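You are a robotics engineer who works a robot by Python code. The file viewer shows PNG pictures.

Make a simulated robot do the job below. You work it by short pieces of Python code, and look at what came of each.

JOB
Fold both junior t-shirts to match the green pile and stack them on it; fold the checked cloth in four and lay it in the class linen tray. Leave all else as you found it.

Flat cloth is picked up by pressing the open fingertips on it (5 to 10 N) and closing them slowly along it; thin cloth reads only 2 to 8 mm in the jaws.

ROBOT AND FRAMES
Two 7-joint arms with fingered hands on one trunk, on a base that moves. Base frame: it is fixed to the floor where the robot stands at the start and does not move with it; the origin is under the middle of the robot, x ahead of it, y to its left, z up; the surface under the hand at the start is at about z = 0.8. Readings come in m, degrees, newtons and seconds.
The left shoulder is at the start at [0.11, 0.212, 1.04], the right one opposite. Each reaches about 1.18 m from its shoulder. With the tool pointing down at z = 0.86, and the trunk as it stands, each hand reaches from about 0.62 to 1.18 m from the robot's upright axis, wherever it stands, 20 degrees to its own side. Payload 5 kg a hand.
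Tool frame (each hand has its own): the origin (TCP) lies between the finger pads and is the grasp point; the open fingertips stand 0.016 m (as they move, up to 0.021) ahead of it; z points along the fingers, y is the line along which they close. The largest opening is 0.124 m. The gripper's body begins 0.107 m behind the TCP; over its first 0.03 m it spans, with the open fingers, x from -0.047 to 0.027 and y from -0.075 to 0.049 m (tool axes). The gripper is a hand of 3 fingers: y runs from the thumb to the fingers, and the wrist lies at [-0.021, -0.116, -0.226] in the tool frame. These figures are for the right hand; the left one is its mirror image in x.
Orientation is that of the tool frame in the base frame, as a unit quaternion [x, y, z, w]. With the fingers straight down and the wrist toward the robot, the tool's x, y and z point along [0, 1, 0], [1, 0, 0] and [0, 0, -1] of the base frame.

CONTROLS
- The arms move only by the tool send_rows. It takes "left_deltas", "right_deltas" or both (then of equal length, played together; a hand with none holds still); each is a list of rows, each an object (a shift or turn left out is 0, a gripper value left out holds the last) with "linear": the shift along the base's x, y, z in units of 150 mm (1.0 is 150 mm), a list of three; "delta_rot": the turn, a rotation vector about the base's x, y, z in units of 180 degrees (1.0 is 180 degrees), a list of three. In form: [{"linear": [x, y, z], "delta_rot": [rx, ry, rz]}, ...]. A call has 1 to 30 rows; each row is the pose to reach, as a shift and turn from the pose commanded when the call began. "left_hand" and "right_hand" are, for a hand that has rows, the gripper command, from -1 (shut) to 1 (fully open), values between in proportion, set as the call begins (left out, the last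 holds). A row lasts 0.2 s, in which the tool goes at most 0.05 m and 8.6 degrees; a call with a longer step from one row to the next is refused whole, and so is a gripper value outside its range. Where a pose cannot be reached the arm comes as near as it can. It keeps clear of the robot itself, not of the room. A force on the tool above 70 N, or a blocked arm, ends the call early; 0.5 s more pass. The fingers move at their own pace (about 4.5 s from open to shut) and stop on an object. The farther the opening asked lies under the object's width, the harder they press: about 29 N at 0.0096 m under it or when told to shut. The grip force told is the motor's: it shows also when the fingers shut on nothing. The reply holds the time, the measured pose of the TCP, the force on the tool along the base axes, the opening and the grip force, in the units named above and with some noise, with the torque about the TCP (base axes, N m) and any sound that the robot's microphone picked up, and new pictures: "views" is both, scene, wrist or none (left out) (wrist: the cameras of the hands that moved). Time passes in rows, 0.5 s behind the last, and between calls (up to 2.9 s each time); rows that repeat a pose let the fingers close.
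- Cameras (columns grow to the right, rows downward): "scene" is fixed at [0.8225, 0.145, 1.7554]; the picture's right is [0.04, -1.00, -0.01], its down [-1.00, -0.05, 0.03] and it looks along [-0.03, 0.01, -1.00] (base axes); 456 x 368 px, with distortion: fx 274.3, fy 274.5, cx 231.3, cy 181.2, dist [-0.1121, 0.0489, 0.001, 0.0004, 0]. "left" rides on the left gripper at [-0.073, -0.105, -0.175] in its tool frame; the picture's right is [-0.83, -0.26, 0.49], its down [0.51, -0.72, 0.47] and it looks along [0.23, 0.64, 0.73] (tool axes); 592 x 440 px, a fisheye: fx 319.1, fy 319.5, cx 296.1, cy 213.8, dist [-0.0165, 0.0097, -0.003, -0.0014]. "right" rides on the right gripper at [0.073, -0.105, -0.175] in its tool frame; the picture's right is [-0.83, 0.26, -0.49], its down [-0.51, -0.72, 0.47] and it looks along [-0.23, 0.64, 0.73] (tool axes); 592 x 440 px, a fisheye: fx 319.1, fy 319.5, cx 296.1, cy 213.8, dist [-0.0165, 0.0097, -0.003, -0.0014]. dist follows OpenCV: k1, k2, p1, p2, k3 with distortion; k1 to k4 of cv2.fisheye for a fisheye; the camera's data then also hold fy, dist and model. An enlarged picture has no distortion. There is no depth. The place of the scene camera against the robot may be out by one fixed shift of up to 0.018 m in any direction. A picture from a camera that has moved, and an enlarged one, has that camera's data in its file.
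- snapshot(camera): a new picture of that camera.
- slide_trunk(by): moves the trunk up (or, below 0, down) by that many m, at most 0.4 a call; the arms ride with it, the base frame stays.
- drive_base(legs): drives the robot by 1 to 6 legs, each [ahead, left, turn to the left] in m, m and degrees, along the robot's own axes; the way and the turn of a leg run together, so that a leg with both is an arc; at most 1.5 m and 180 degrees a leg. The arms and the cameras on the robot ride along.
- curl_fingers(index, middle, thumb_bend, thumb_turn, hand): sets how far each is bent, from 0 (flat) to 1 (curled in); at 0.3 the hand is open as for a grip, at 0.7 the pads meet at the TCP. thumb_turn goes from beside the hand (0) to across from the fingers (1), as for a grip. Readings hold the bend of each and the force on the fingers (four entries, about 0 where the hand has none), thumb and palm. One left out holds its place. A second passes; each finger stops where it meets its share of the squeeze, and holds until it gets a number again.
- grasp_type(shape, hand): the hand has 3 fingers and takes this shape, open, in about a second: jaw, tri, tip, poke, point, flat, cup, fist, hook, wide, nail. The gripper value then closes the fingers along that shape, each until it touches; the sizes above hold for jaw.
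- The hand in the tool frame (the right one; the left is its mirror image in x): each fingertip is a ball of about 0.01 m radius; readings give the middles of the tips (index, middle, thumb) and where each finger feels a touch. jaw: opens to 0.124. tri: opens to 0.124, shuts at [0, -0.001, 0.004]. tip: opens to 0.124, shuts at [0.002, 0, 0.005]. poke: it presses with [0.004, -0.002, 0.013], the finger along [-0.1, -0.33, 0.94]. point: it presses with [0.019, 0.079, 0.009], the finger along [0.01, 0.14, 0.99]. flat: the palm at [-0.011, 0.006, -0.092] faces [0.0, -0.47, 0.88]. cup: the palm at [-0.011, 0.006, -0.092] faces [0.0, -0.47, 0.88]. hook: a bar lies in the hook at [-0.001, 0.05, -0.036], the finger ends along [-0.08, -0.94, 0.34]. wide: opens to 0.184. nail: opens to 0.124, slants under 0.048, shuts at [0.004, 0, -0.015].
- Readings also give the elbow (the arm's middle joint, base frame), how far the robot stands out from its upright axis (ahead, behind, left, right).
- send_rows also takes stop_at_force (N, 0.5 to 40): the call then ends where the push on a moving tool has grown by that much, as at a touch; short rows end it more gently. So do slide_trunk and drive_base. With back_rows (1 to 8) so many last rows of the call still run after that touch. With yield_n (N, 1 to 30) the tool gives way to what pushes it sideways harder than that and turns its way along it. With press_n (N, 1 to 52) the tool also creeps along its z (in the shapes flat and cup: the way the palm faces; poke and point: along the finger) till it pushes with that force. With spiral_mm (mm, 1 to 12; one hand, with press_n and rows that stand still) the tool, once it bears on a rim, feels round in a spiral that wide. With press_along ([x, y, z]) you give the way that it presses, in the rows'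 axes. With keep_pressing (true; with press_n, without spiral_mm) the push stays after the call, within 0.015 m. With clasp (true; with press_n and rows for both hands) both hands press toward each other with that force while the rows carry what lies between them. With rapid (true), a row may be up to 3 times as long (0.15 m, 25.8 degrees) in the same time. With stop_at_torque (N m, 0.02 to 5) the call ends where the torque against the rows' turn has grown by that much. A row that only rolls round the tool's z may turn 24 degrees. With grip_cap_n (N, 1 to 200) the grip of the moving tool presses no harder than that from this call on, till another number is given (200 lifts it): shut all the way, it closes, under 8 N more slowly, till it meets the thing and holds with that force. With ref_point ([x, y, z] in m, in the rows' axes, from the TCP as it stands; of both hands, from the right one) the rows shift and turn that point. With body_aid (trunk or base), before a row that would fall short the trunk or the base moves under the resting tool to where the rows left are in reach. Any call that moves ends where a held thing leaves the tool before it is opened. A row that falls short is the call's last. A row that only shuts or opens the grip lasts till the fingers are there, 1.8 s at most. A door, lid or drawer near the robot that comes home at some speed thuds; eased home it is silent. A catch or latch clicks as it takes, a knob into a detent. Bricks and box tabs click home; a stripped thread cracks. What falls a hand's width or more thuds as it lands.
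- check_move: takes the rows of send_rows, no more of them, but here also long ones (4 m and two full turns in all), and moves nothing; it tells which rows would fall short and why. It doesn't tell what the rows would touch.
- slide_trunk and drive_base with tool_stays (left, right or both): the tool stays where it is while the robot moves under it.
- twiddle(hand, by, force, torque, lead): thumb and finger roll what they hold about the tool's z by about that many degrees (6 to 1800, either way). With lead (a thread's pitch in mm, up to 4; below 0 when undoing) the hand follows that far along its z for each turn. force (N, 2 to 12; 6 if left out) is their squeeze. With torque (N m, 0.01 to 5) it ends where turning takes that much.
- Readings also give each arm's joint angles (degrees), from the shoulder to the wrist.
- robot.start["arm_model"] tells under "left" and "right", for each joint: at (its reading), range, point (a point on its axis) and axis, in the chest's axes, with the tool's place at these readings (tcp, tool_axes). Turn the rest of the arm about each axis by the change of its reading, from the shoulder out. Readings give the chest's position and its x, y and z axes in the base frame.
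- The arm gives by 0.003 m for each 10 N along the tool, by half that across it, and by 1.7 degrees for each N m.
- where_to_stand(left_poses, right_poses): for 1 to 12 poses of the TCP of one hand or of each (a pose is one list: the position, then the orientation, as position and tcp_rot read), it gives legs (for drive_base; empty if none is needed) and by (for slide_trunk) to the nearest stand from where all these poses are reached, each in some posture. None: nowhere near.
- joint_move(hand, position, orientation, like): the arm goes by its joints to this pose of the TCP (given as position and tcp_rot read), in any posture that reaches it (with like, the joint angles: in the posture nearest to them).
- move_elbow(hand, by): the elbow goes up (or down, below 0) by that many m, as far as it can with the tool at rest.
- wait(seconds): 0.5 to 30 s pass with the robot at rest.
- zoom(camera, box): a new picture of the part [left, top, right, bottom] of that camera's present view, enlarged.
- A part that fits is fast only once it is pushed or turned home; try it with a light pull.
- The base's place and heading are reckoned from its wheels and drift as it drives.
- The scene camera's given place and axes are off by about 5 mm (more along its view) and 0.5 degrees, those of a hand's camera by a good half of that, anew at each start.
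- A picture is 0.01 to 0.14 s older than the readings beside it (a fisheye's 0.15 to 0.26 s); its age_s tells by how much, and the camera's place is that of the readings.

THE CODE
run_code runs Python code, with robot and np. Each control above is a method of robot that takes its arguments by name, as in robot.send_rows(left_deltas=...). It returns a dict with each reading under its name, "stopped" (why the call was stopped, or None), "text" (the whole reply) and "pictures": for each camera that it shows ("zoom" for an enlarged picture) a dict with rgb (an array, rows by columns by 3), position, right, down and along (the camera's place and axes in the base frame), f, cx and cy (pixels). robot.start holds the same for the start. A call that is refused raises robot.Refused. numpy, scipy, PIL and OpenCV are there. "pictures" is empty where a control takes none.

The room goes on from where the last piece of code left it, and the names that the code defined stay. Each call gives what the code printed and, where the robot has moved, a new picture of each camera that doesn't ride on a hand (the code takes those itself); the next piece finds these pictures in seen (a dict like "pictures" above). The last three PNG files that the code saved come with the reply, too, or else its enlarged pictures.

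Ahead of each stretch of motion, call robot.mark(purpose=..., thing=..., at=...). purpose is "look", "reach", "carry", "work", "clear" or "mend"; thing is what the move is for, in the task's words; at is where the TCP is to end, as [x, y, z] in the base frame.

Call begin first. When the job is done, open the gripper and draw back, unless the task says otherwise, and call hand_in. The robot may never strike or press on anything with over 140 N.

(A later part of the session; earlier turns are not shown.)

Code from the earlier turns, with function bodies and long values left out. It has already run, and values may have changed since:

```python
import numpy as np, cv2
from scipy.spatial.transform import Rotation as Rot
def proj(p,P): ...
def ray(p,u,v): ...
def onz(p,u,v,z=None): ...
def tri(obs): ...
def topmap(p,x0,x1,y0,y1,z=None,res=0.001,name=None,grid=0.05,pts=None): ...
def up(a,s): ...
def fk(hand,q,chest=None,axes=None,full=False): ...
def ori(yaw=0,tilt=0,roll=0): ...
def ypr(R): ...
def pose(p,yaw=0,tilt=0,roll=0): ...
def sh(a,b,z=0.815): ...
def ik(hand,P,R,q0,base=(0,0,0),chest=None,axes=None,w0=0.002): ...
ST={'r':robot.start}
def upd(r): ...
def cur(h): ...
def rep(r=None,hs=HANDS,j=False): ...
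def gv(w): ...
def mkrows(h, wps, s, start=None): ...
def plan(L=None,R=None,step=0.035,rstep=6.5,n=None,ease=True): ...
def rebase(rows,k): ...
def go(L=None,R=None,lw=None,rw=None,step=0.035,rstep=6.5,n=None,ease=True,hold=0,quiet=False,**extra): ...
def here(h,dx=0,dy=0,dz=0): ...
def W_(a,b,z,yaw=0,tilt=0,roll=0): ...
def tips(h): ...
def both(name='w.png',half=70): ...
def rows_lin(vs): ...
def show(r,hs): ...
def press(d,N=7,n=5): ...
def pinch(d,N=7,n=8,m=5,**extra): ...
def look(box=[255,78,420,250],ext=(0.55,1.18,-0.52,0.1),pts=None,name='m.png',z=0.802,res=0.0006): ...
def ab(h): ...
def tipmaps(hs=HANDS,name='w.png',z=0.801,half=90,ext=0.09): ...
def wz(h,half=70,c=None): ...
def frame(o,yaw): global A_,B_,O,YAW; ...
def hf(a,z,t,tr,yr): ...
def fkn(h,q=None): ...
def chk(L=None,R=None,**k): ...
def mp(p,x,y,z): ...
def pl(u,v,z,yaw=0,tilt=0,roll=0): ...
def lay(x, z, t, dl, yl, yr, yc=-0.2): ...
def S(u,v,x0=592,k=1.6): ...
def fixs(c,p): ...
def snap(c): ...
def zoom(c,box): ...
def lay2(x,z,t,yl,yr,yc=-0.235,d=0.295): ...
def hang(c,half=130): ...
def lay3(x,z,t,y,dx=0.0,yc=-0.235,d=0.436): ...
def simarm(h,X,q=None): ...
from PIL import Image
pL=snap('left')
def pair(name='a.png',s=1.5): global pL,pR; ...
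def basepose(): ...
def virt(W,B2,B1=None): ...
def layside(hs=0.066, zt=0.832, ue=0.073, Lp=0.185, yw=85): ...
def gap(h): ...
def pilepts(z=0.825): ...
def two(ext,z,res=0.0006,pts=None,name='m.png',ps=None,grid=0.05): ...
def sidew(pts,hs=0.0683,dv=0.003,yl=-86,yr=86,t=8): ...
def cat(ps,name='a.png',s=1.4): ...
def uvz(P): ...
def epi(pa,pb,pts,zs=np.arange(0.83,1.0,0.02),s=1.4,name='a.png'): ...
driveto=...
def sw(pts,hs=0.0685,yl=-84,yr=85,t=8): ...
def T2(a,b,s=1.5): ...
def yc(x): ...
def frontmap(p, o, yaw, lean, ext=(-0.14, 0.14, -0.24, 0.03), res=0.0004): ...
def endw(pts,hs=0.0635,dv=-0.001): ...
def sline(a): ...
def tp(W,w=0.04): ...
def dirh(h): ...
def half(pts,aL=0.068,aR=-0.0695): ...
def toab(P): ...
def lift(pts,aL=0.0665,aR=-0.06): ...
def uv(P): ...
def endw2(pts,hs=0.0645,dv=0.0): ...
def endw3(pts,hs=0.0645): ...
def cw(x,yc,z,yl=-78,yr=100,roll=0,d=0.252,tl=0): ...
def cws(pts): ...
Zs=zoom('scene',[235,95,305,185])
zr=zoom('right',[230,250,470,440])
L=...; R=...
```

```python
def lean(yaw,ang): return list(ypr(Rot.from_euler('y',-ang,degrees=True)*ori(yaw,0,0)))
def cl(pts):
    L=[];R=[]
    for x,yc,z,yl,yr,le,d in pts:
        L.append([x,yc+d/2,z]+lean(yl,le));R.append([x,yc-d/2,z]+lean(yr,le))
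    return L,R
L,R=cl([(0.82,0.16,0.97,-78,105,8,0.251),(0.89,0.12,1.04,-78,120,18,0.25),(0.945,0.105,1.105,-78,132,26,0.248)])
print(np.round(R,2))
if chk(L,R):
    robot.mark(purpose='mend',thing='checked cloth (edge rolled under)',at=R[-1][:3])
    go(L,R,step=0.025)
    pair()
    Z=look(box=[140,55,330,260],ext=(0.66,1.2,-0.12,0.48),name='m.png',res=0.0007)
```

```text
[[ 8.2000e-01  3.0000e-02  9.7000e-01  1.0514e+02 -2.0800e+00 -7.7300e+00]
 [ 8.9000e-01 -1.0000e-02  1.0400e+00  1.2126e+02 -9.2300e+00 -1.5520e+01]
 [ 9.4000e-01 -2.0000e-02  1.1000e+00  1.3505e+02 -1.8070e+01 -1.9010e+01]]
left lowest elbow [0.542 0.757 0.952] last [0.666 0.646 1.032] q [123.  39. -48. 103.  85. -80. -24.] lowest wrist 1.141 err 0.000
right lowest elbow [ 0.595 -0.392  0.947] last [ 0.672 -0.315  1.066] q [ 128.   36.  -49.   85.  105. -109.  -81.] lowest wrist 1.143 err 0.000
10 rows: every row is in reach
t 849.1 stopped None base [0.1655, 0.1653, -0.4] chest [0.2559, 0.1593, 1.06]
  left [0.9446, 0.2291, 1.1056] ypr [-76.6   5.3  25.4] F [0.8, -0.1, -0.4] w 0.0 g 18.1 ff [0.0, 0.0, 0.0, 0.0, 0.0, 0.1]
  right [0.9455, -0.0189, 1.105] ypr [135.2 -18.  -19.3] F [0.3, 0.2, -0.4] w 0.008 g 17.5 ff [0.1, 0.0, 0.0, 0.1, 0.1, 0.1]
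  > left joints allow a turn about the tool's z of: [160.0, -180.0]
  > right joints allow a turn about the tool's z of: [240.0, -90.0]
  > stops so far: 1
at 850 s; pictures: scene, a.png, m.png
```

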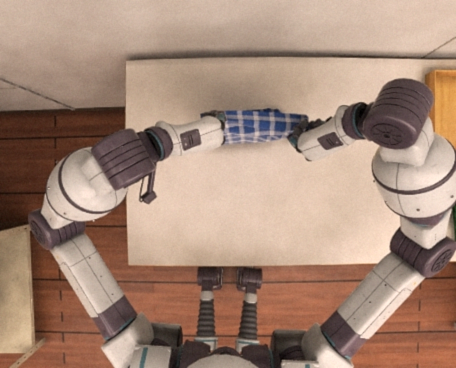

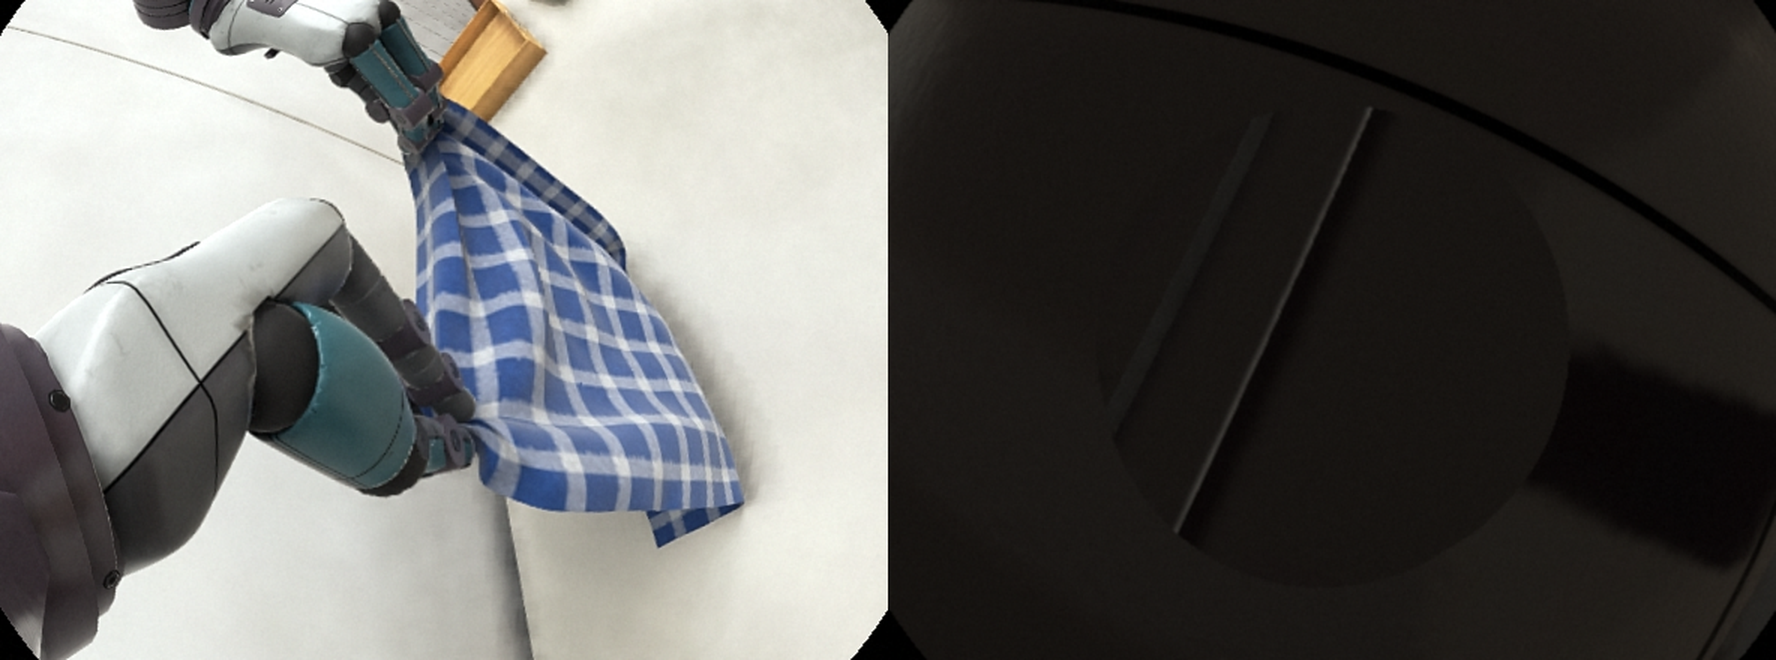

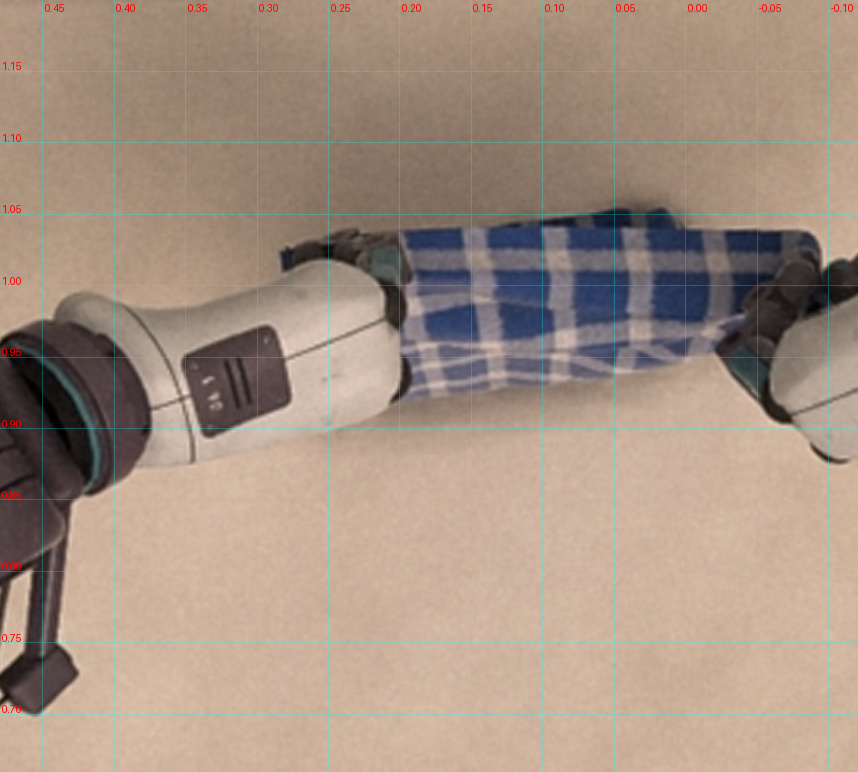

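```python
zl=zoom('left',[270,50,450,230]);Image.fromarray(zl['rgb']).resize((900,900),Image.LANCZOS).save('w.png')
print(ST['r']['right_joint angles'],ST['r']['right_torque'])
for px in [(627,262),(622,243),(744,504),(659,547)]:
    print(px,onz(pL,px[0]/1.5,px[1]/1.5,0.802).round(3))
```

```text
[131.6, 38.7, -56.7, 85.3, 109.0, -105.0, -83.0] [0.01, 0.05, 0.02]
(627, 262) [ 0.968 -0.023  0.802]
(622, 243) [ 0.964 -0.05   0.802]
(744, 504) [0.933 0.275 0.802]
(659, 547) [1.028 0.287 0.802]
at 850 s; pictures: w.png
```

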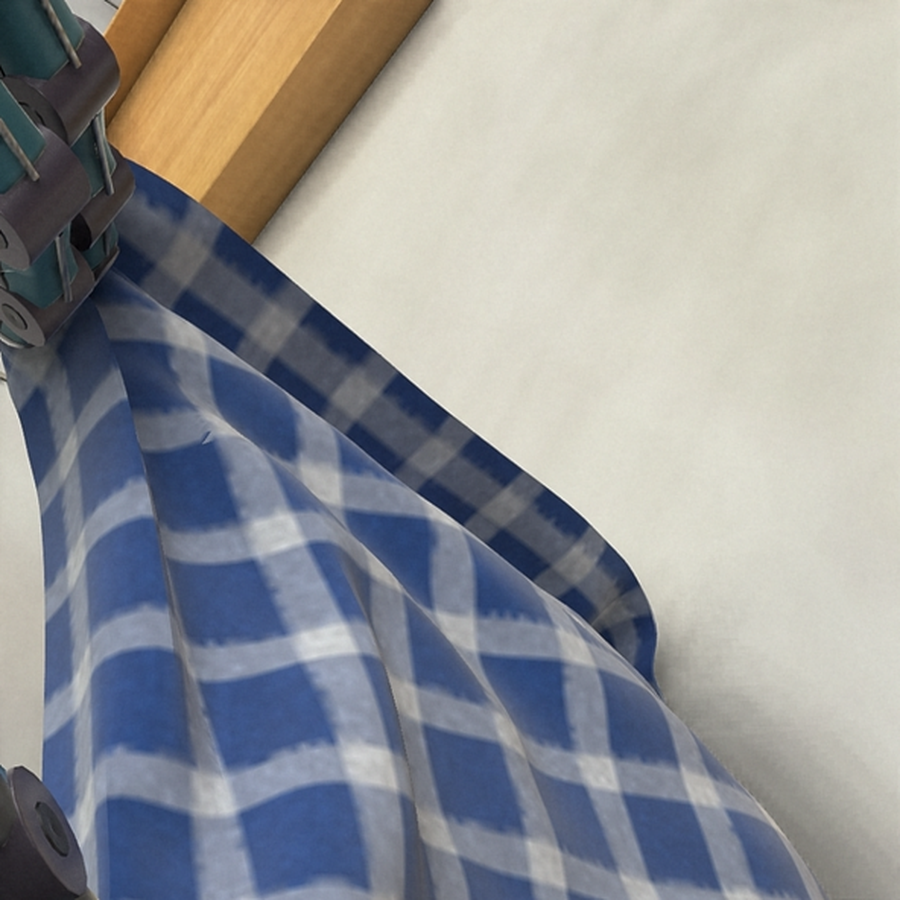

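```python
L,R=cl([(0.885,0.112,1.05,-78,132,22,0.249),(0.82,0.12,0.99,-78,132,16,0.25),(0.765,0.125,0.94,-78,130,10,0.251)])
if chk(L,R):
    robot.mark(purpose='work',thing='checked cloth (lay it out flat)',at=L[-1][:3])
    go(L,R,step=0.022)
    pair()
    Z=look(box=[140,55,330,260],ext=(0.66,1.2,-0.16,0.44),name='m.png',res=0.0007)
```

```text
left lowest elbow [0.574 0.734 0.96 ] last [0.574 0.734 0.96 ] q [107.  53. -49. 129.  91. -77.  -9.] lowest wrist 1.162 err 0.000
right lowest elbow [ 0.587 -0.41   0.999] last [ 0.587 -0.41   0.999] q [116.  52. -58. 114. 118. -95. -65.] lowest wrist 1.178 err 0.000
9 rows: every row is in reach
t 853.1 stopped None base [0.1655, 0.1653, -0.4] chest [0.2562, 0.1594, 1.0585]
  left [0.765, 0.2503, 0.9397] ypr [-78.    2.4   9.7] F [0.4, 0.2, -0.3] w 0.0 g 18.3 ff [0.0, 0.1, 0.0, 0.1, 0.0, 0.0]
  right [0.7651, -0.0012, 0.9399] ypr [130.2  -6.6  -7.3] F [0.1, 0.2, -0.1] w 0.008 g 18.4 ff [0.0, 0.0, 0.0, 0.0, 0.0, 0.0]
  > left joints allow a turn about the tool's z of: [180.0, -160.0]
  > right joints allow a turn about the tool's z of: [210.0, -120.0]
  > stops so far: 1
at 853 s; pictures: scene, a.png, m.png
```

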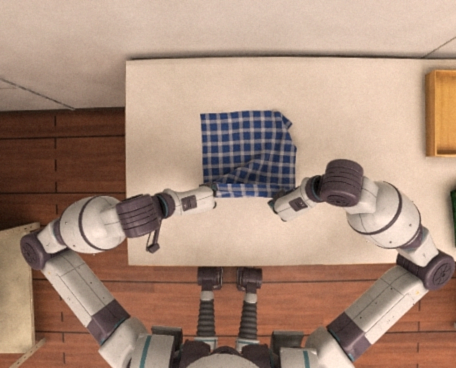

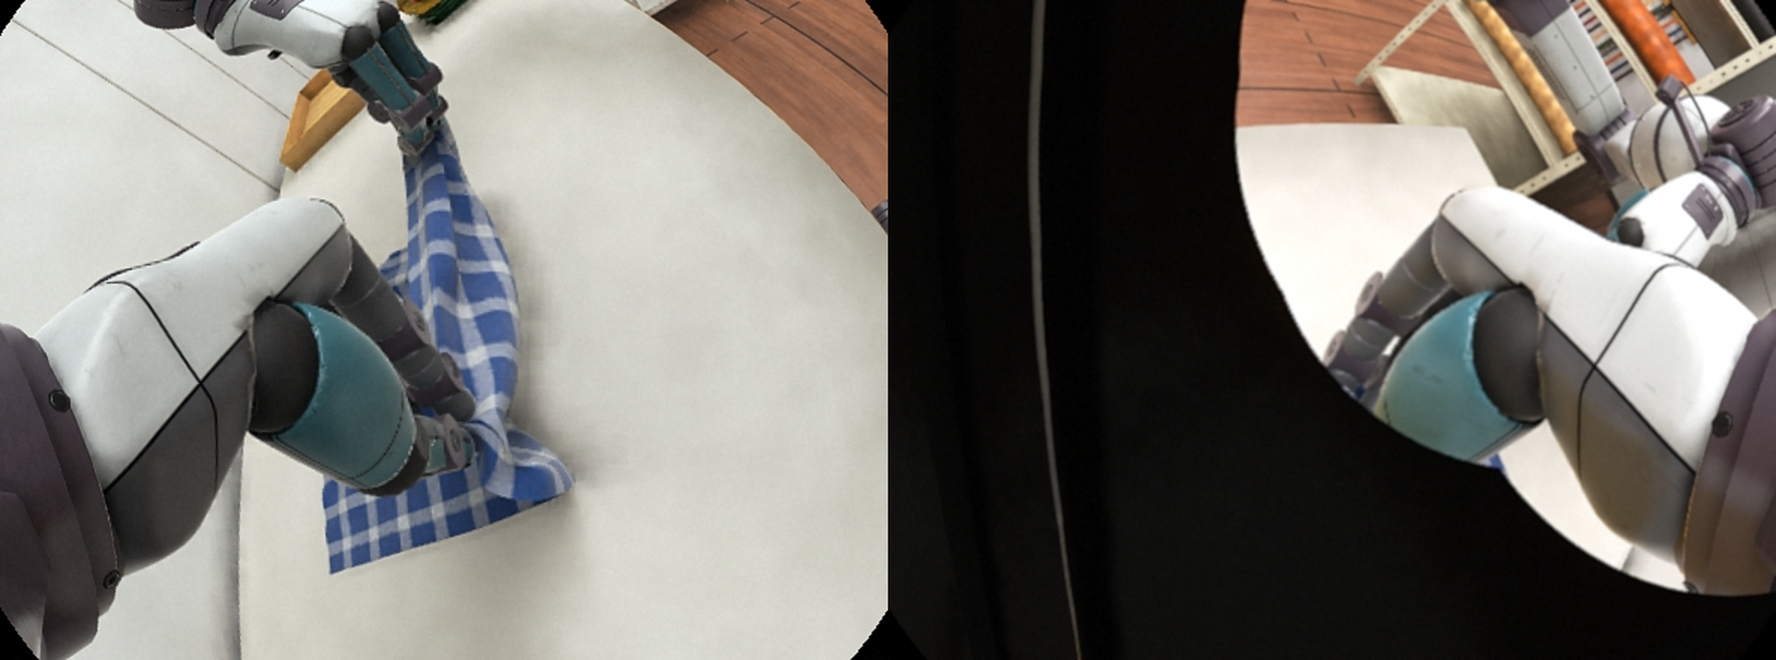

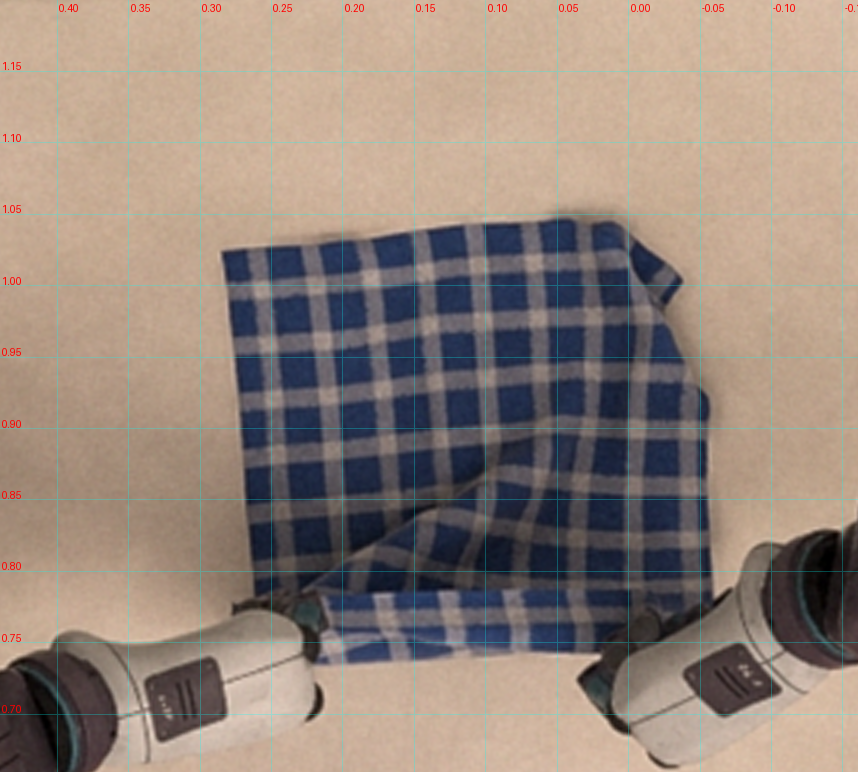

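```python
for le,yr in ((35,128),(45,128),(45,135)):
    L,R=cl([(0.84,0.115,1.04,-78,130,20,0.25),(0.93,0.11,1.15,-78,yr,le-6,0.249),(1.02,0.11,1.21,-78,yr,le,0.249)])
    print(le,yr,chk(L,R))
```

```text
left lowest elbow [0.579 0.73  0.962] last [0.689 0.606 1.089] q [131.  33. -48.  89.  82. -80. -35.] lowest wrist 1.170 err 0.000
right lowest elbow [ 0.59  -0.408  1.004] last [ 0.68  -0.276  1.158] q [ 141.   31.  -57.   69.  102. -105.  -90.] lowest wrist 1.189 err 0.000
13 rows: every row is in reach
35 128 True
left lowest elbow [0.58  0.73  0.962] last [0.679 0.626 1.068] q [128.  36. -47.  96.  76. -73. -36.] lowest wrist 1.170 err 0.000
right lowest elbow [ 0.591 -0.407  1.004] last [ 0.668 -0.305  1.138] q [138.  35. -55.  78.  97. -98. -91.] lowest wrist 1.189 err 0.000
13 rows: every row is in reach
45 128 True
left lowest elbow [0.58  0.73  0.962] last [0.679 0.626 1.068] q [128.  36. -47.  96.  76. -73. -36.] lowest wrist 1.170 err 0.000
right lowest elbow [ 0.59  -0.408  1.004] last [ 0.672 -0.295  1.147] q [ 139.   34.  -56.   77.   97. -102.  -96.] lowest wrist 1.189 err 0.000
13 rows: every row is in reach
45 135 True
at 853 s; pictures: scene
```

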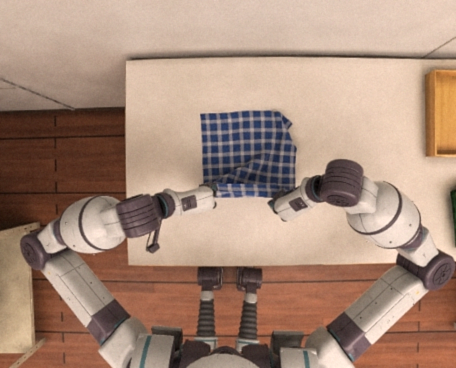

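```python
L,R=cl([(0.84,0.115,1.04,-78,130,20,0.25),(0.93,0.11,1.15,-78,128,36,0.249),(1.02,0.11,1.212,-78,128,42,0.249)])
robot.mark(purpose='mend',thing='checked cloth (tucked corner)',at=R[-1][:3])
go(L,R,step=0.03,hold=2)
pair()
Zs=zoom('scene',[150,30,350,160])
Image.fromarray(Zs['rgb']).resize((912,int(912*Zs['rgb'].shape[0]/Zs['rgb'].shape[1])),Image.LANCZOS).save('m.png')
```

```text
t 857.0 stopped None base [0.1655, 0.1653, -0.4] chest [0.2559, 0.1592, 1.0602]
  left [1.0204, 0.2345, 1.2118] ypr [-73.9  10.5  41. ] F [0.5, 0.0, -0.2] w 0.0 g 18.0 ff [0.1, 0.0, 0.0, 0.0, 0.0, 0.0]
  right [1.0203, -0.0144, 1.2122] ypr [136.8 -28.8 -31.9] F [0.0, 0.2, -0.4] w 0.0081 g 18.2 ff [0.0, 0.0, 0.0, 0.0, 0.0, 0.0]
  > left joints allow a turn about the tool's z of: [150.0, -120.0]
  > right joints allow a turn about the tool's z of: [240.0, -90.0]
  > stops so far: 1
at 859 s; pictures: scene, a.png, m.png
```

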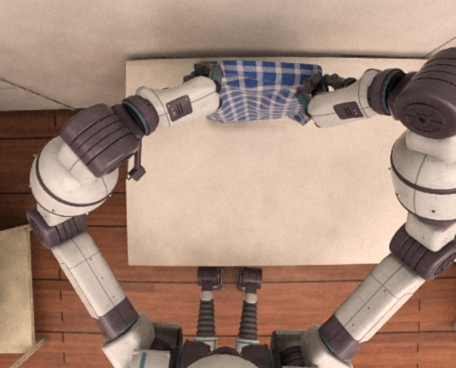

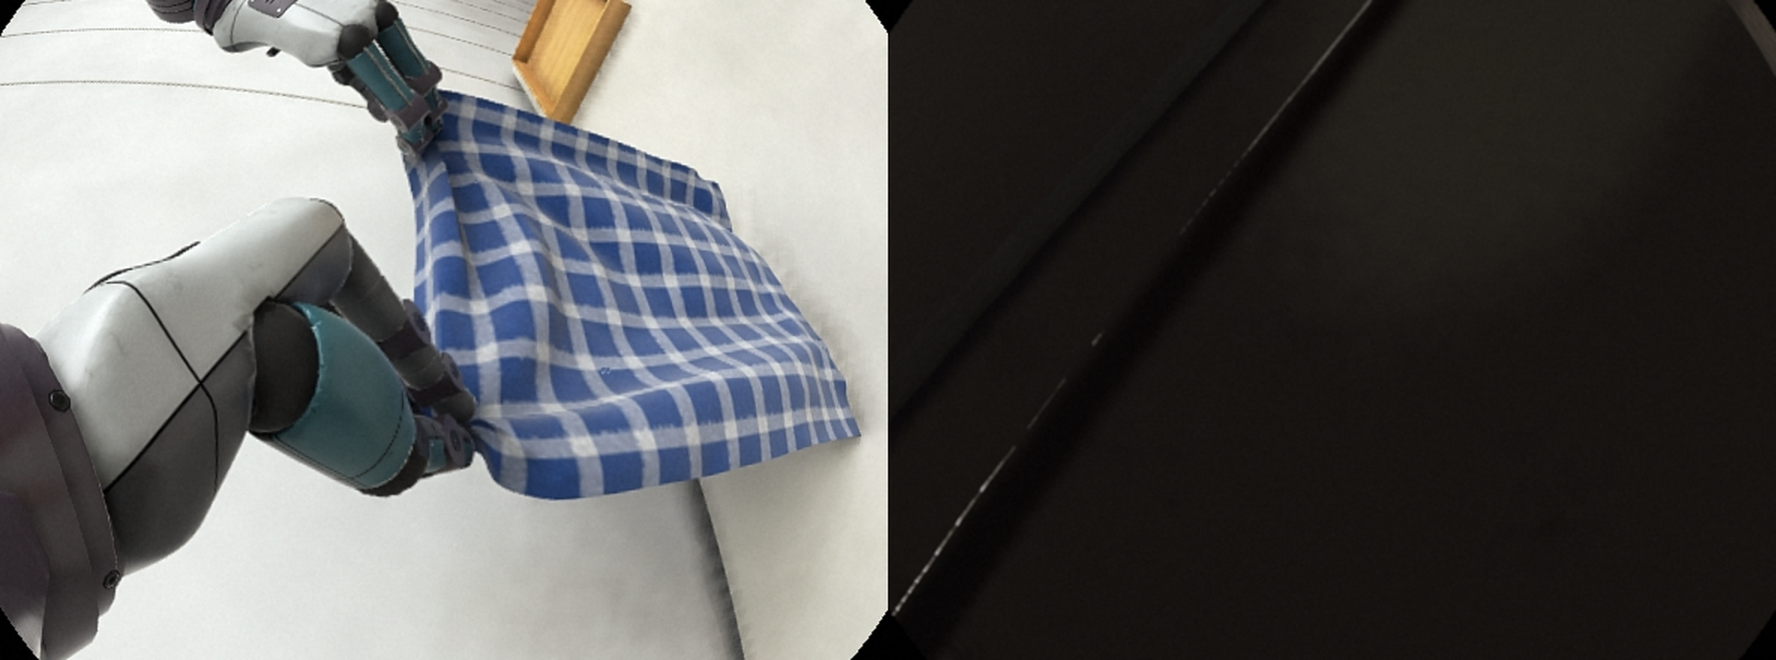

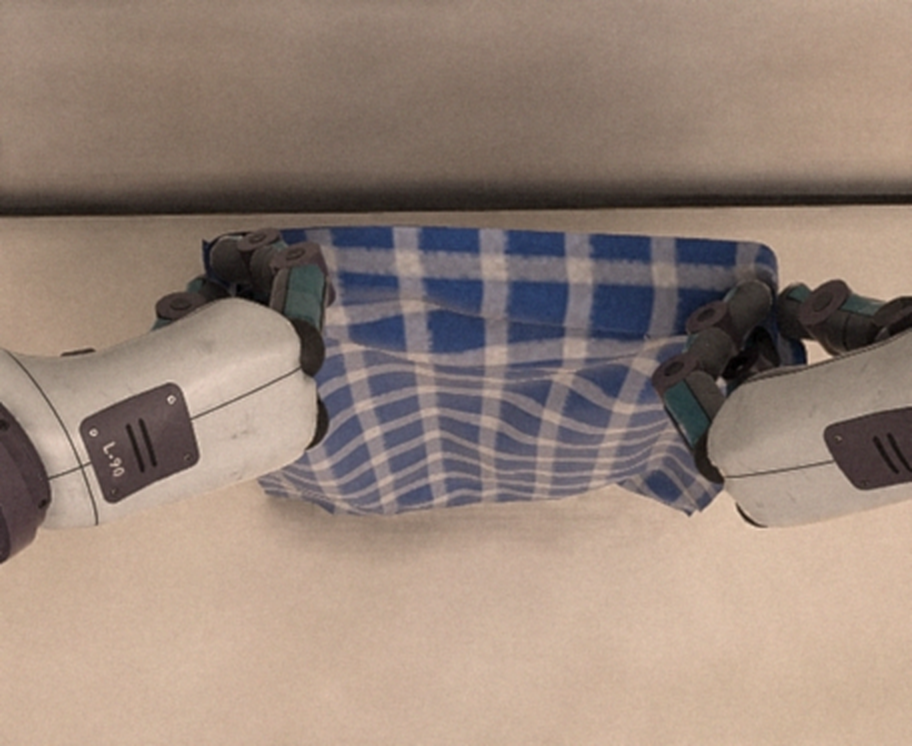

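```python
L,R=cl([(0.99,0.111,1.183,-78,129,41,0.25),(0.93,0.112,1.15,-78,130,37,0.25),(0.855,0.113,1.08,-78,131,30,0.25),(0.79,0.113,1.01,-78,131,22,0.251),(0.745,0.113,0.965,-78,130,15,0.251)])
if chk(L,R):
    robot.mark(purpose='work',thing='checked cloth (lay it out flat)',at=L[-1][:3])
    go(L,R,step=0.025)
    pair()
    Z=look(box=[140,55,330,260],ext=(0.62,1.16,-0.18,0.42),name='m.png',res=0.0007)
```

```text
left lowest elbow [0.58  0.731 0.97 ] last [0.58  0.731 0.97 ] q [109.  52. -47. 133.  88. -77.  -5.] lowest wrist 1.182 err 0.000
right lowest elbow [ 0.568 -0.428  1.012] last [ 0.568 -0.428  1.012] q [117.  55. -55. 119. 118. -94. -64.] lowest wrist 1.206 err 0.000
13 rows: every row is in reach
t 864.3 stopped None base [0.1655, 0.1653, -0.4] chest [0.2567, 0.1591, 1.0574]
  left [0.745, 0.238, 0.9652] ypr [-77.4   3.3  14.4] F [0.3, 0.0, 0.1] w 0.0 g 17.8 ff [0.1, 0.0, 0.0, 0.0, 0.0, 0.0]
  right [0.7445, -0.0125, 0.9647] ypr [130.8 -10.  -11.5] F [0.2, 0.2, -0.4] w 0.008 g 17.9 ff [0.1, 0.1, 0.1, 0.0, 0.0, 0.0]
  > left joints allow a turn about the tool's z of: [190.0, -40.0]
  > right joints allow a turn about the tool's z of: [90.0, -130.0]
  > stops so far: 1
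at 865 s; pictures: scene, a.png, m.png
```

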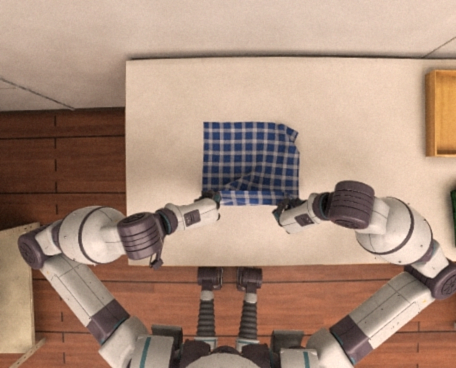

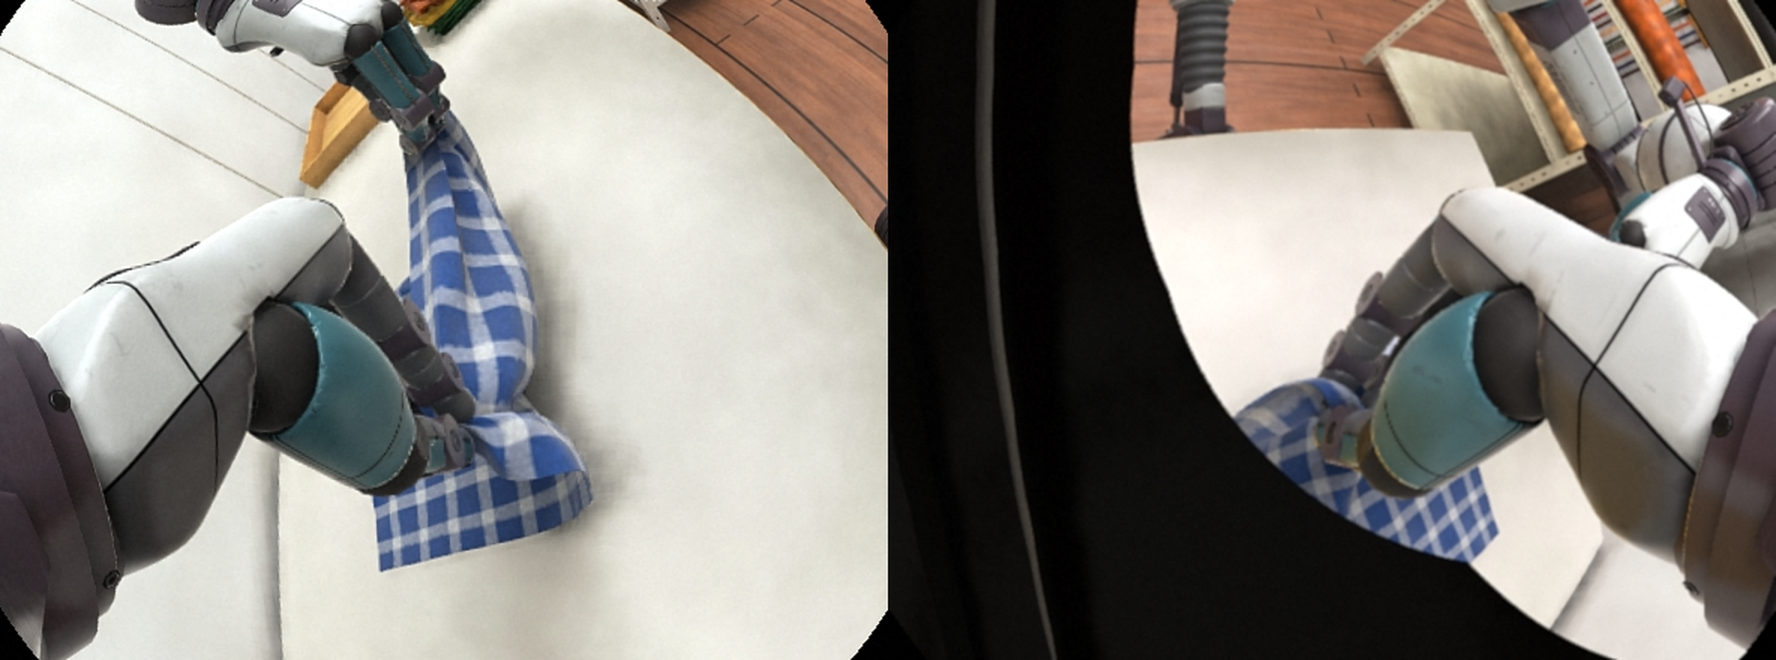

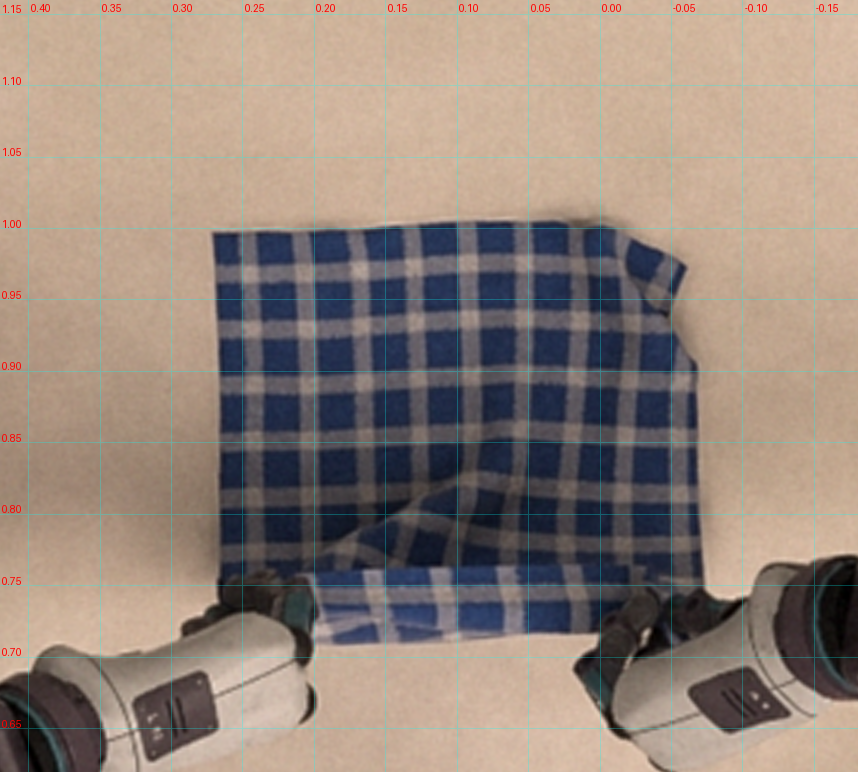

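```python
Zs=zoom('scene',[268,112,312,156])
topmap(Zs,0.87,1.03,-0.1,0.06,z=0.802,res=0.0002,name='m.png',grid=0.02)
zr=zoom('right',[330,310,430,400]);Image.fromarray(zr['rgb']).resize((800,int(800*zr['rgb'].shape[0]/zr['rgb'].shape[1])),Image.LANCZOS).save('w.png')
```

```text
at 865 s; pictures: m.png, w.png
```

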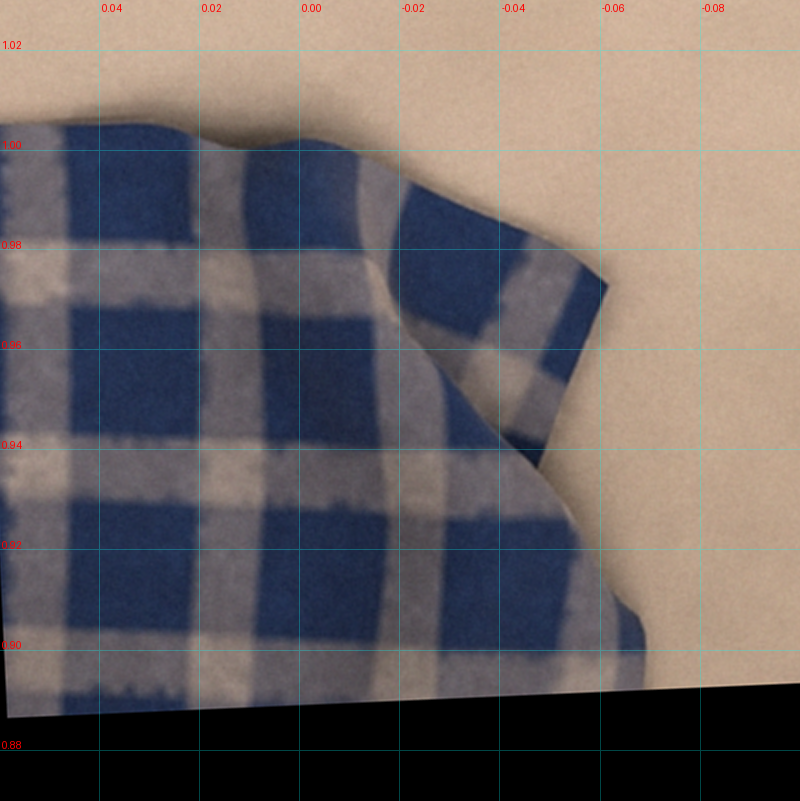

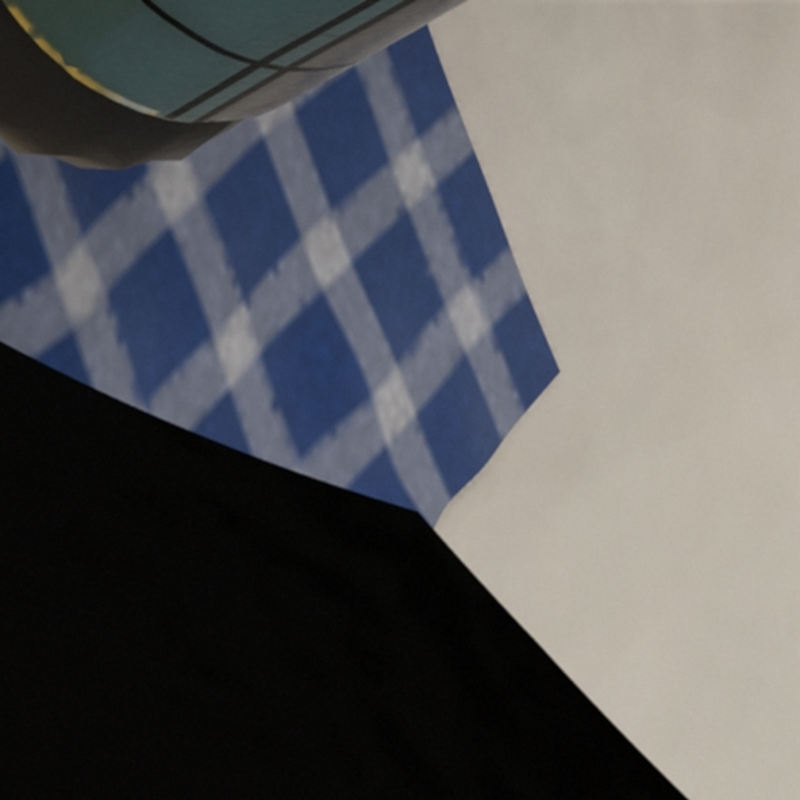

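```python
robot.mark(purpose='work',thing='checked cloth (draw it flat)',at=[0.605,0.238,0.965])
driveto(0.025,0.16)
Z=look(box=[170,95,330,260],ext=(0.56,1.06,-0.14,0.36),name='m.png',res=0.0006)
print(gap('left'),gap('right'))
```

```text
t 867.0 stopped None base [0.0269, 0.1561, -0.1] chest [0.1188, 0.1534, 1.0572]
  left [0.6071, 0.2316, 0.9646] ypr [-77.7   3.3  14.4] F [0.6, -0.2, -0.5] w 0.0 g 17.8 ff [0.0, 0.0, 0.1, 0.0, 0.0, 0.0]
  right [0.6064, -0.0194, 0.9643] ypr [130.8 -10.  -11.5] F [0.3, 0.3, -0.3] w 0.0081 g 17.9 ff [0.1, 0.0, 0.0, 0.0, 0.0, 0.1]
  > stops so far: 1
[0.67, 0.3, 0.66, 0.68]
[0.0202 0.0158] [0.0166 0.0149]
at 867 s; pictures: scene, m.png
```

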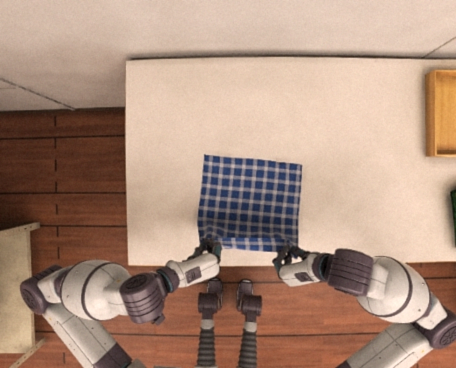

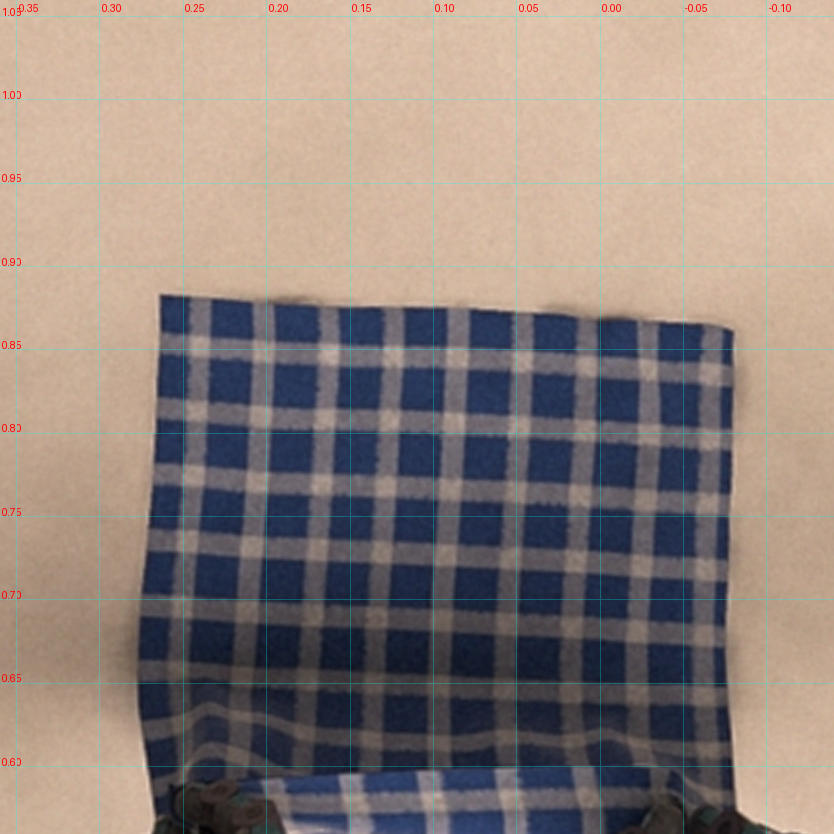

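```python
frame((0.8725,0.0915),-3.5)
def cf(pts):
    L=[];R=[]
    for b,z,yl,yr,le,d,da in pts:
        L.append(list(sh(d/2+da,b,z))+lean(yl,le));R.append(list(sh(-d/2+da,b,z))+lean(yr,le))
    return L,R
L,R=cf([(-0.21,0.965,-80,124,12,0.251,0),(-0.135,0.945,-82,118,9,0.252,0),(-0.075,0.895,-84,112,6,0.253,0),(-0.048,0.85,-85,108,4,0.253,0)])
if chk(L,R):
    robot.mark(purpose='work',thing='checked cloth (first fold)',at=list(sh(0.126,-0.035,0.825)))
    go(L,R,step=0.022)
    pair()
    Z=look(box=[170,95,330,260],ext=(0.56,1.0,-0.16,0.36),name='m.png',res=0.0006)
    two((0.6,0.96,-0.14,0.32),0.802,res=0.00055,name='w.png')
```

```text
left lowest elbow [0.523 0.621 0.922] last [0.523 0.621 0.922] q [108.  36. -55.  92.  92. -79. -37.] lowest wrist 1.076 err 0.000
right lowest elbow [ 0.494 -0.364  0.967] last [ 0.494 -0.364  0.967] q [114.  43. -63.  85. 110. -89. -68.] lowest wrist 1.079 err 0.000
10 rows: every row is in reach
t 870.8 stopped None base [0.0267, 0.1561, -0.1] chest [0.1177, 0.1536, 1.0576]
  left [0.8316, 0.2206, 0.85] ypr [-84.7   0.6   4. ] F [0.0, -0.1, 0.0] w 0.0 g 18.1 ff [0.0, 0.0, 0.0, 0.1, 0.0, 0.1]
  right [0.816, -0.0316, 0.8501] ypr [108.1  -1.3  -4. ] F [0.3, 0.2, -0.4] w 0.0081 g 18.3 ff [0.0, 0.0, 0.1, 0.0, 0.0, 0.0]
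  > left joints allow a turn about the tool's z of: [140.0, -210.0]
  > right joints allow a turn about the tool's z of: [220.0, -110.0]
  > stops so far: 1
at 871 s; pictures: scene, a.png, m.png, w.png
```

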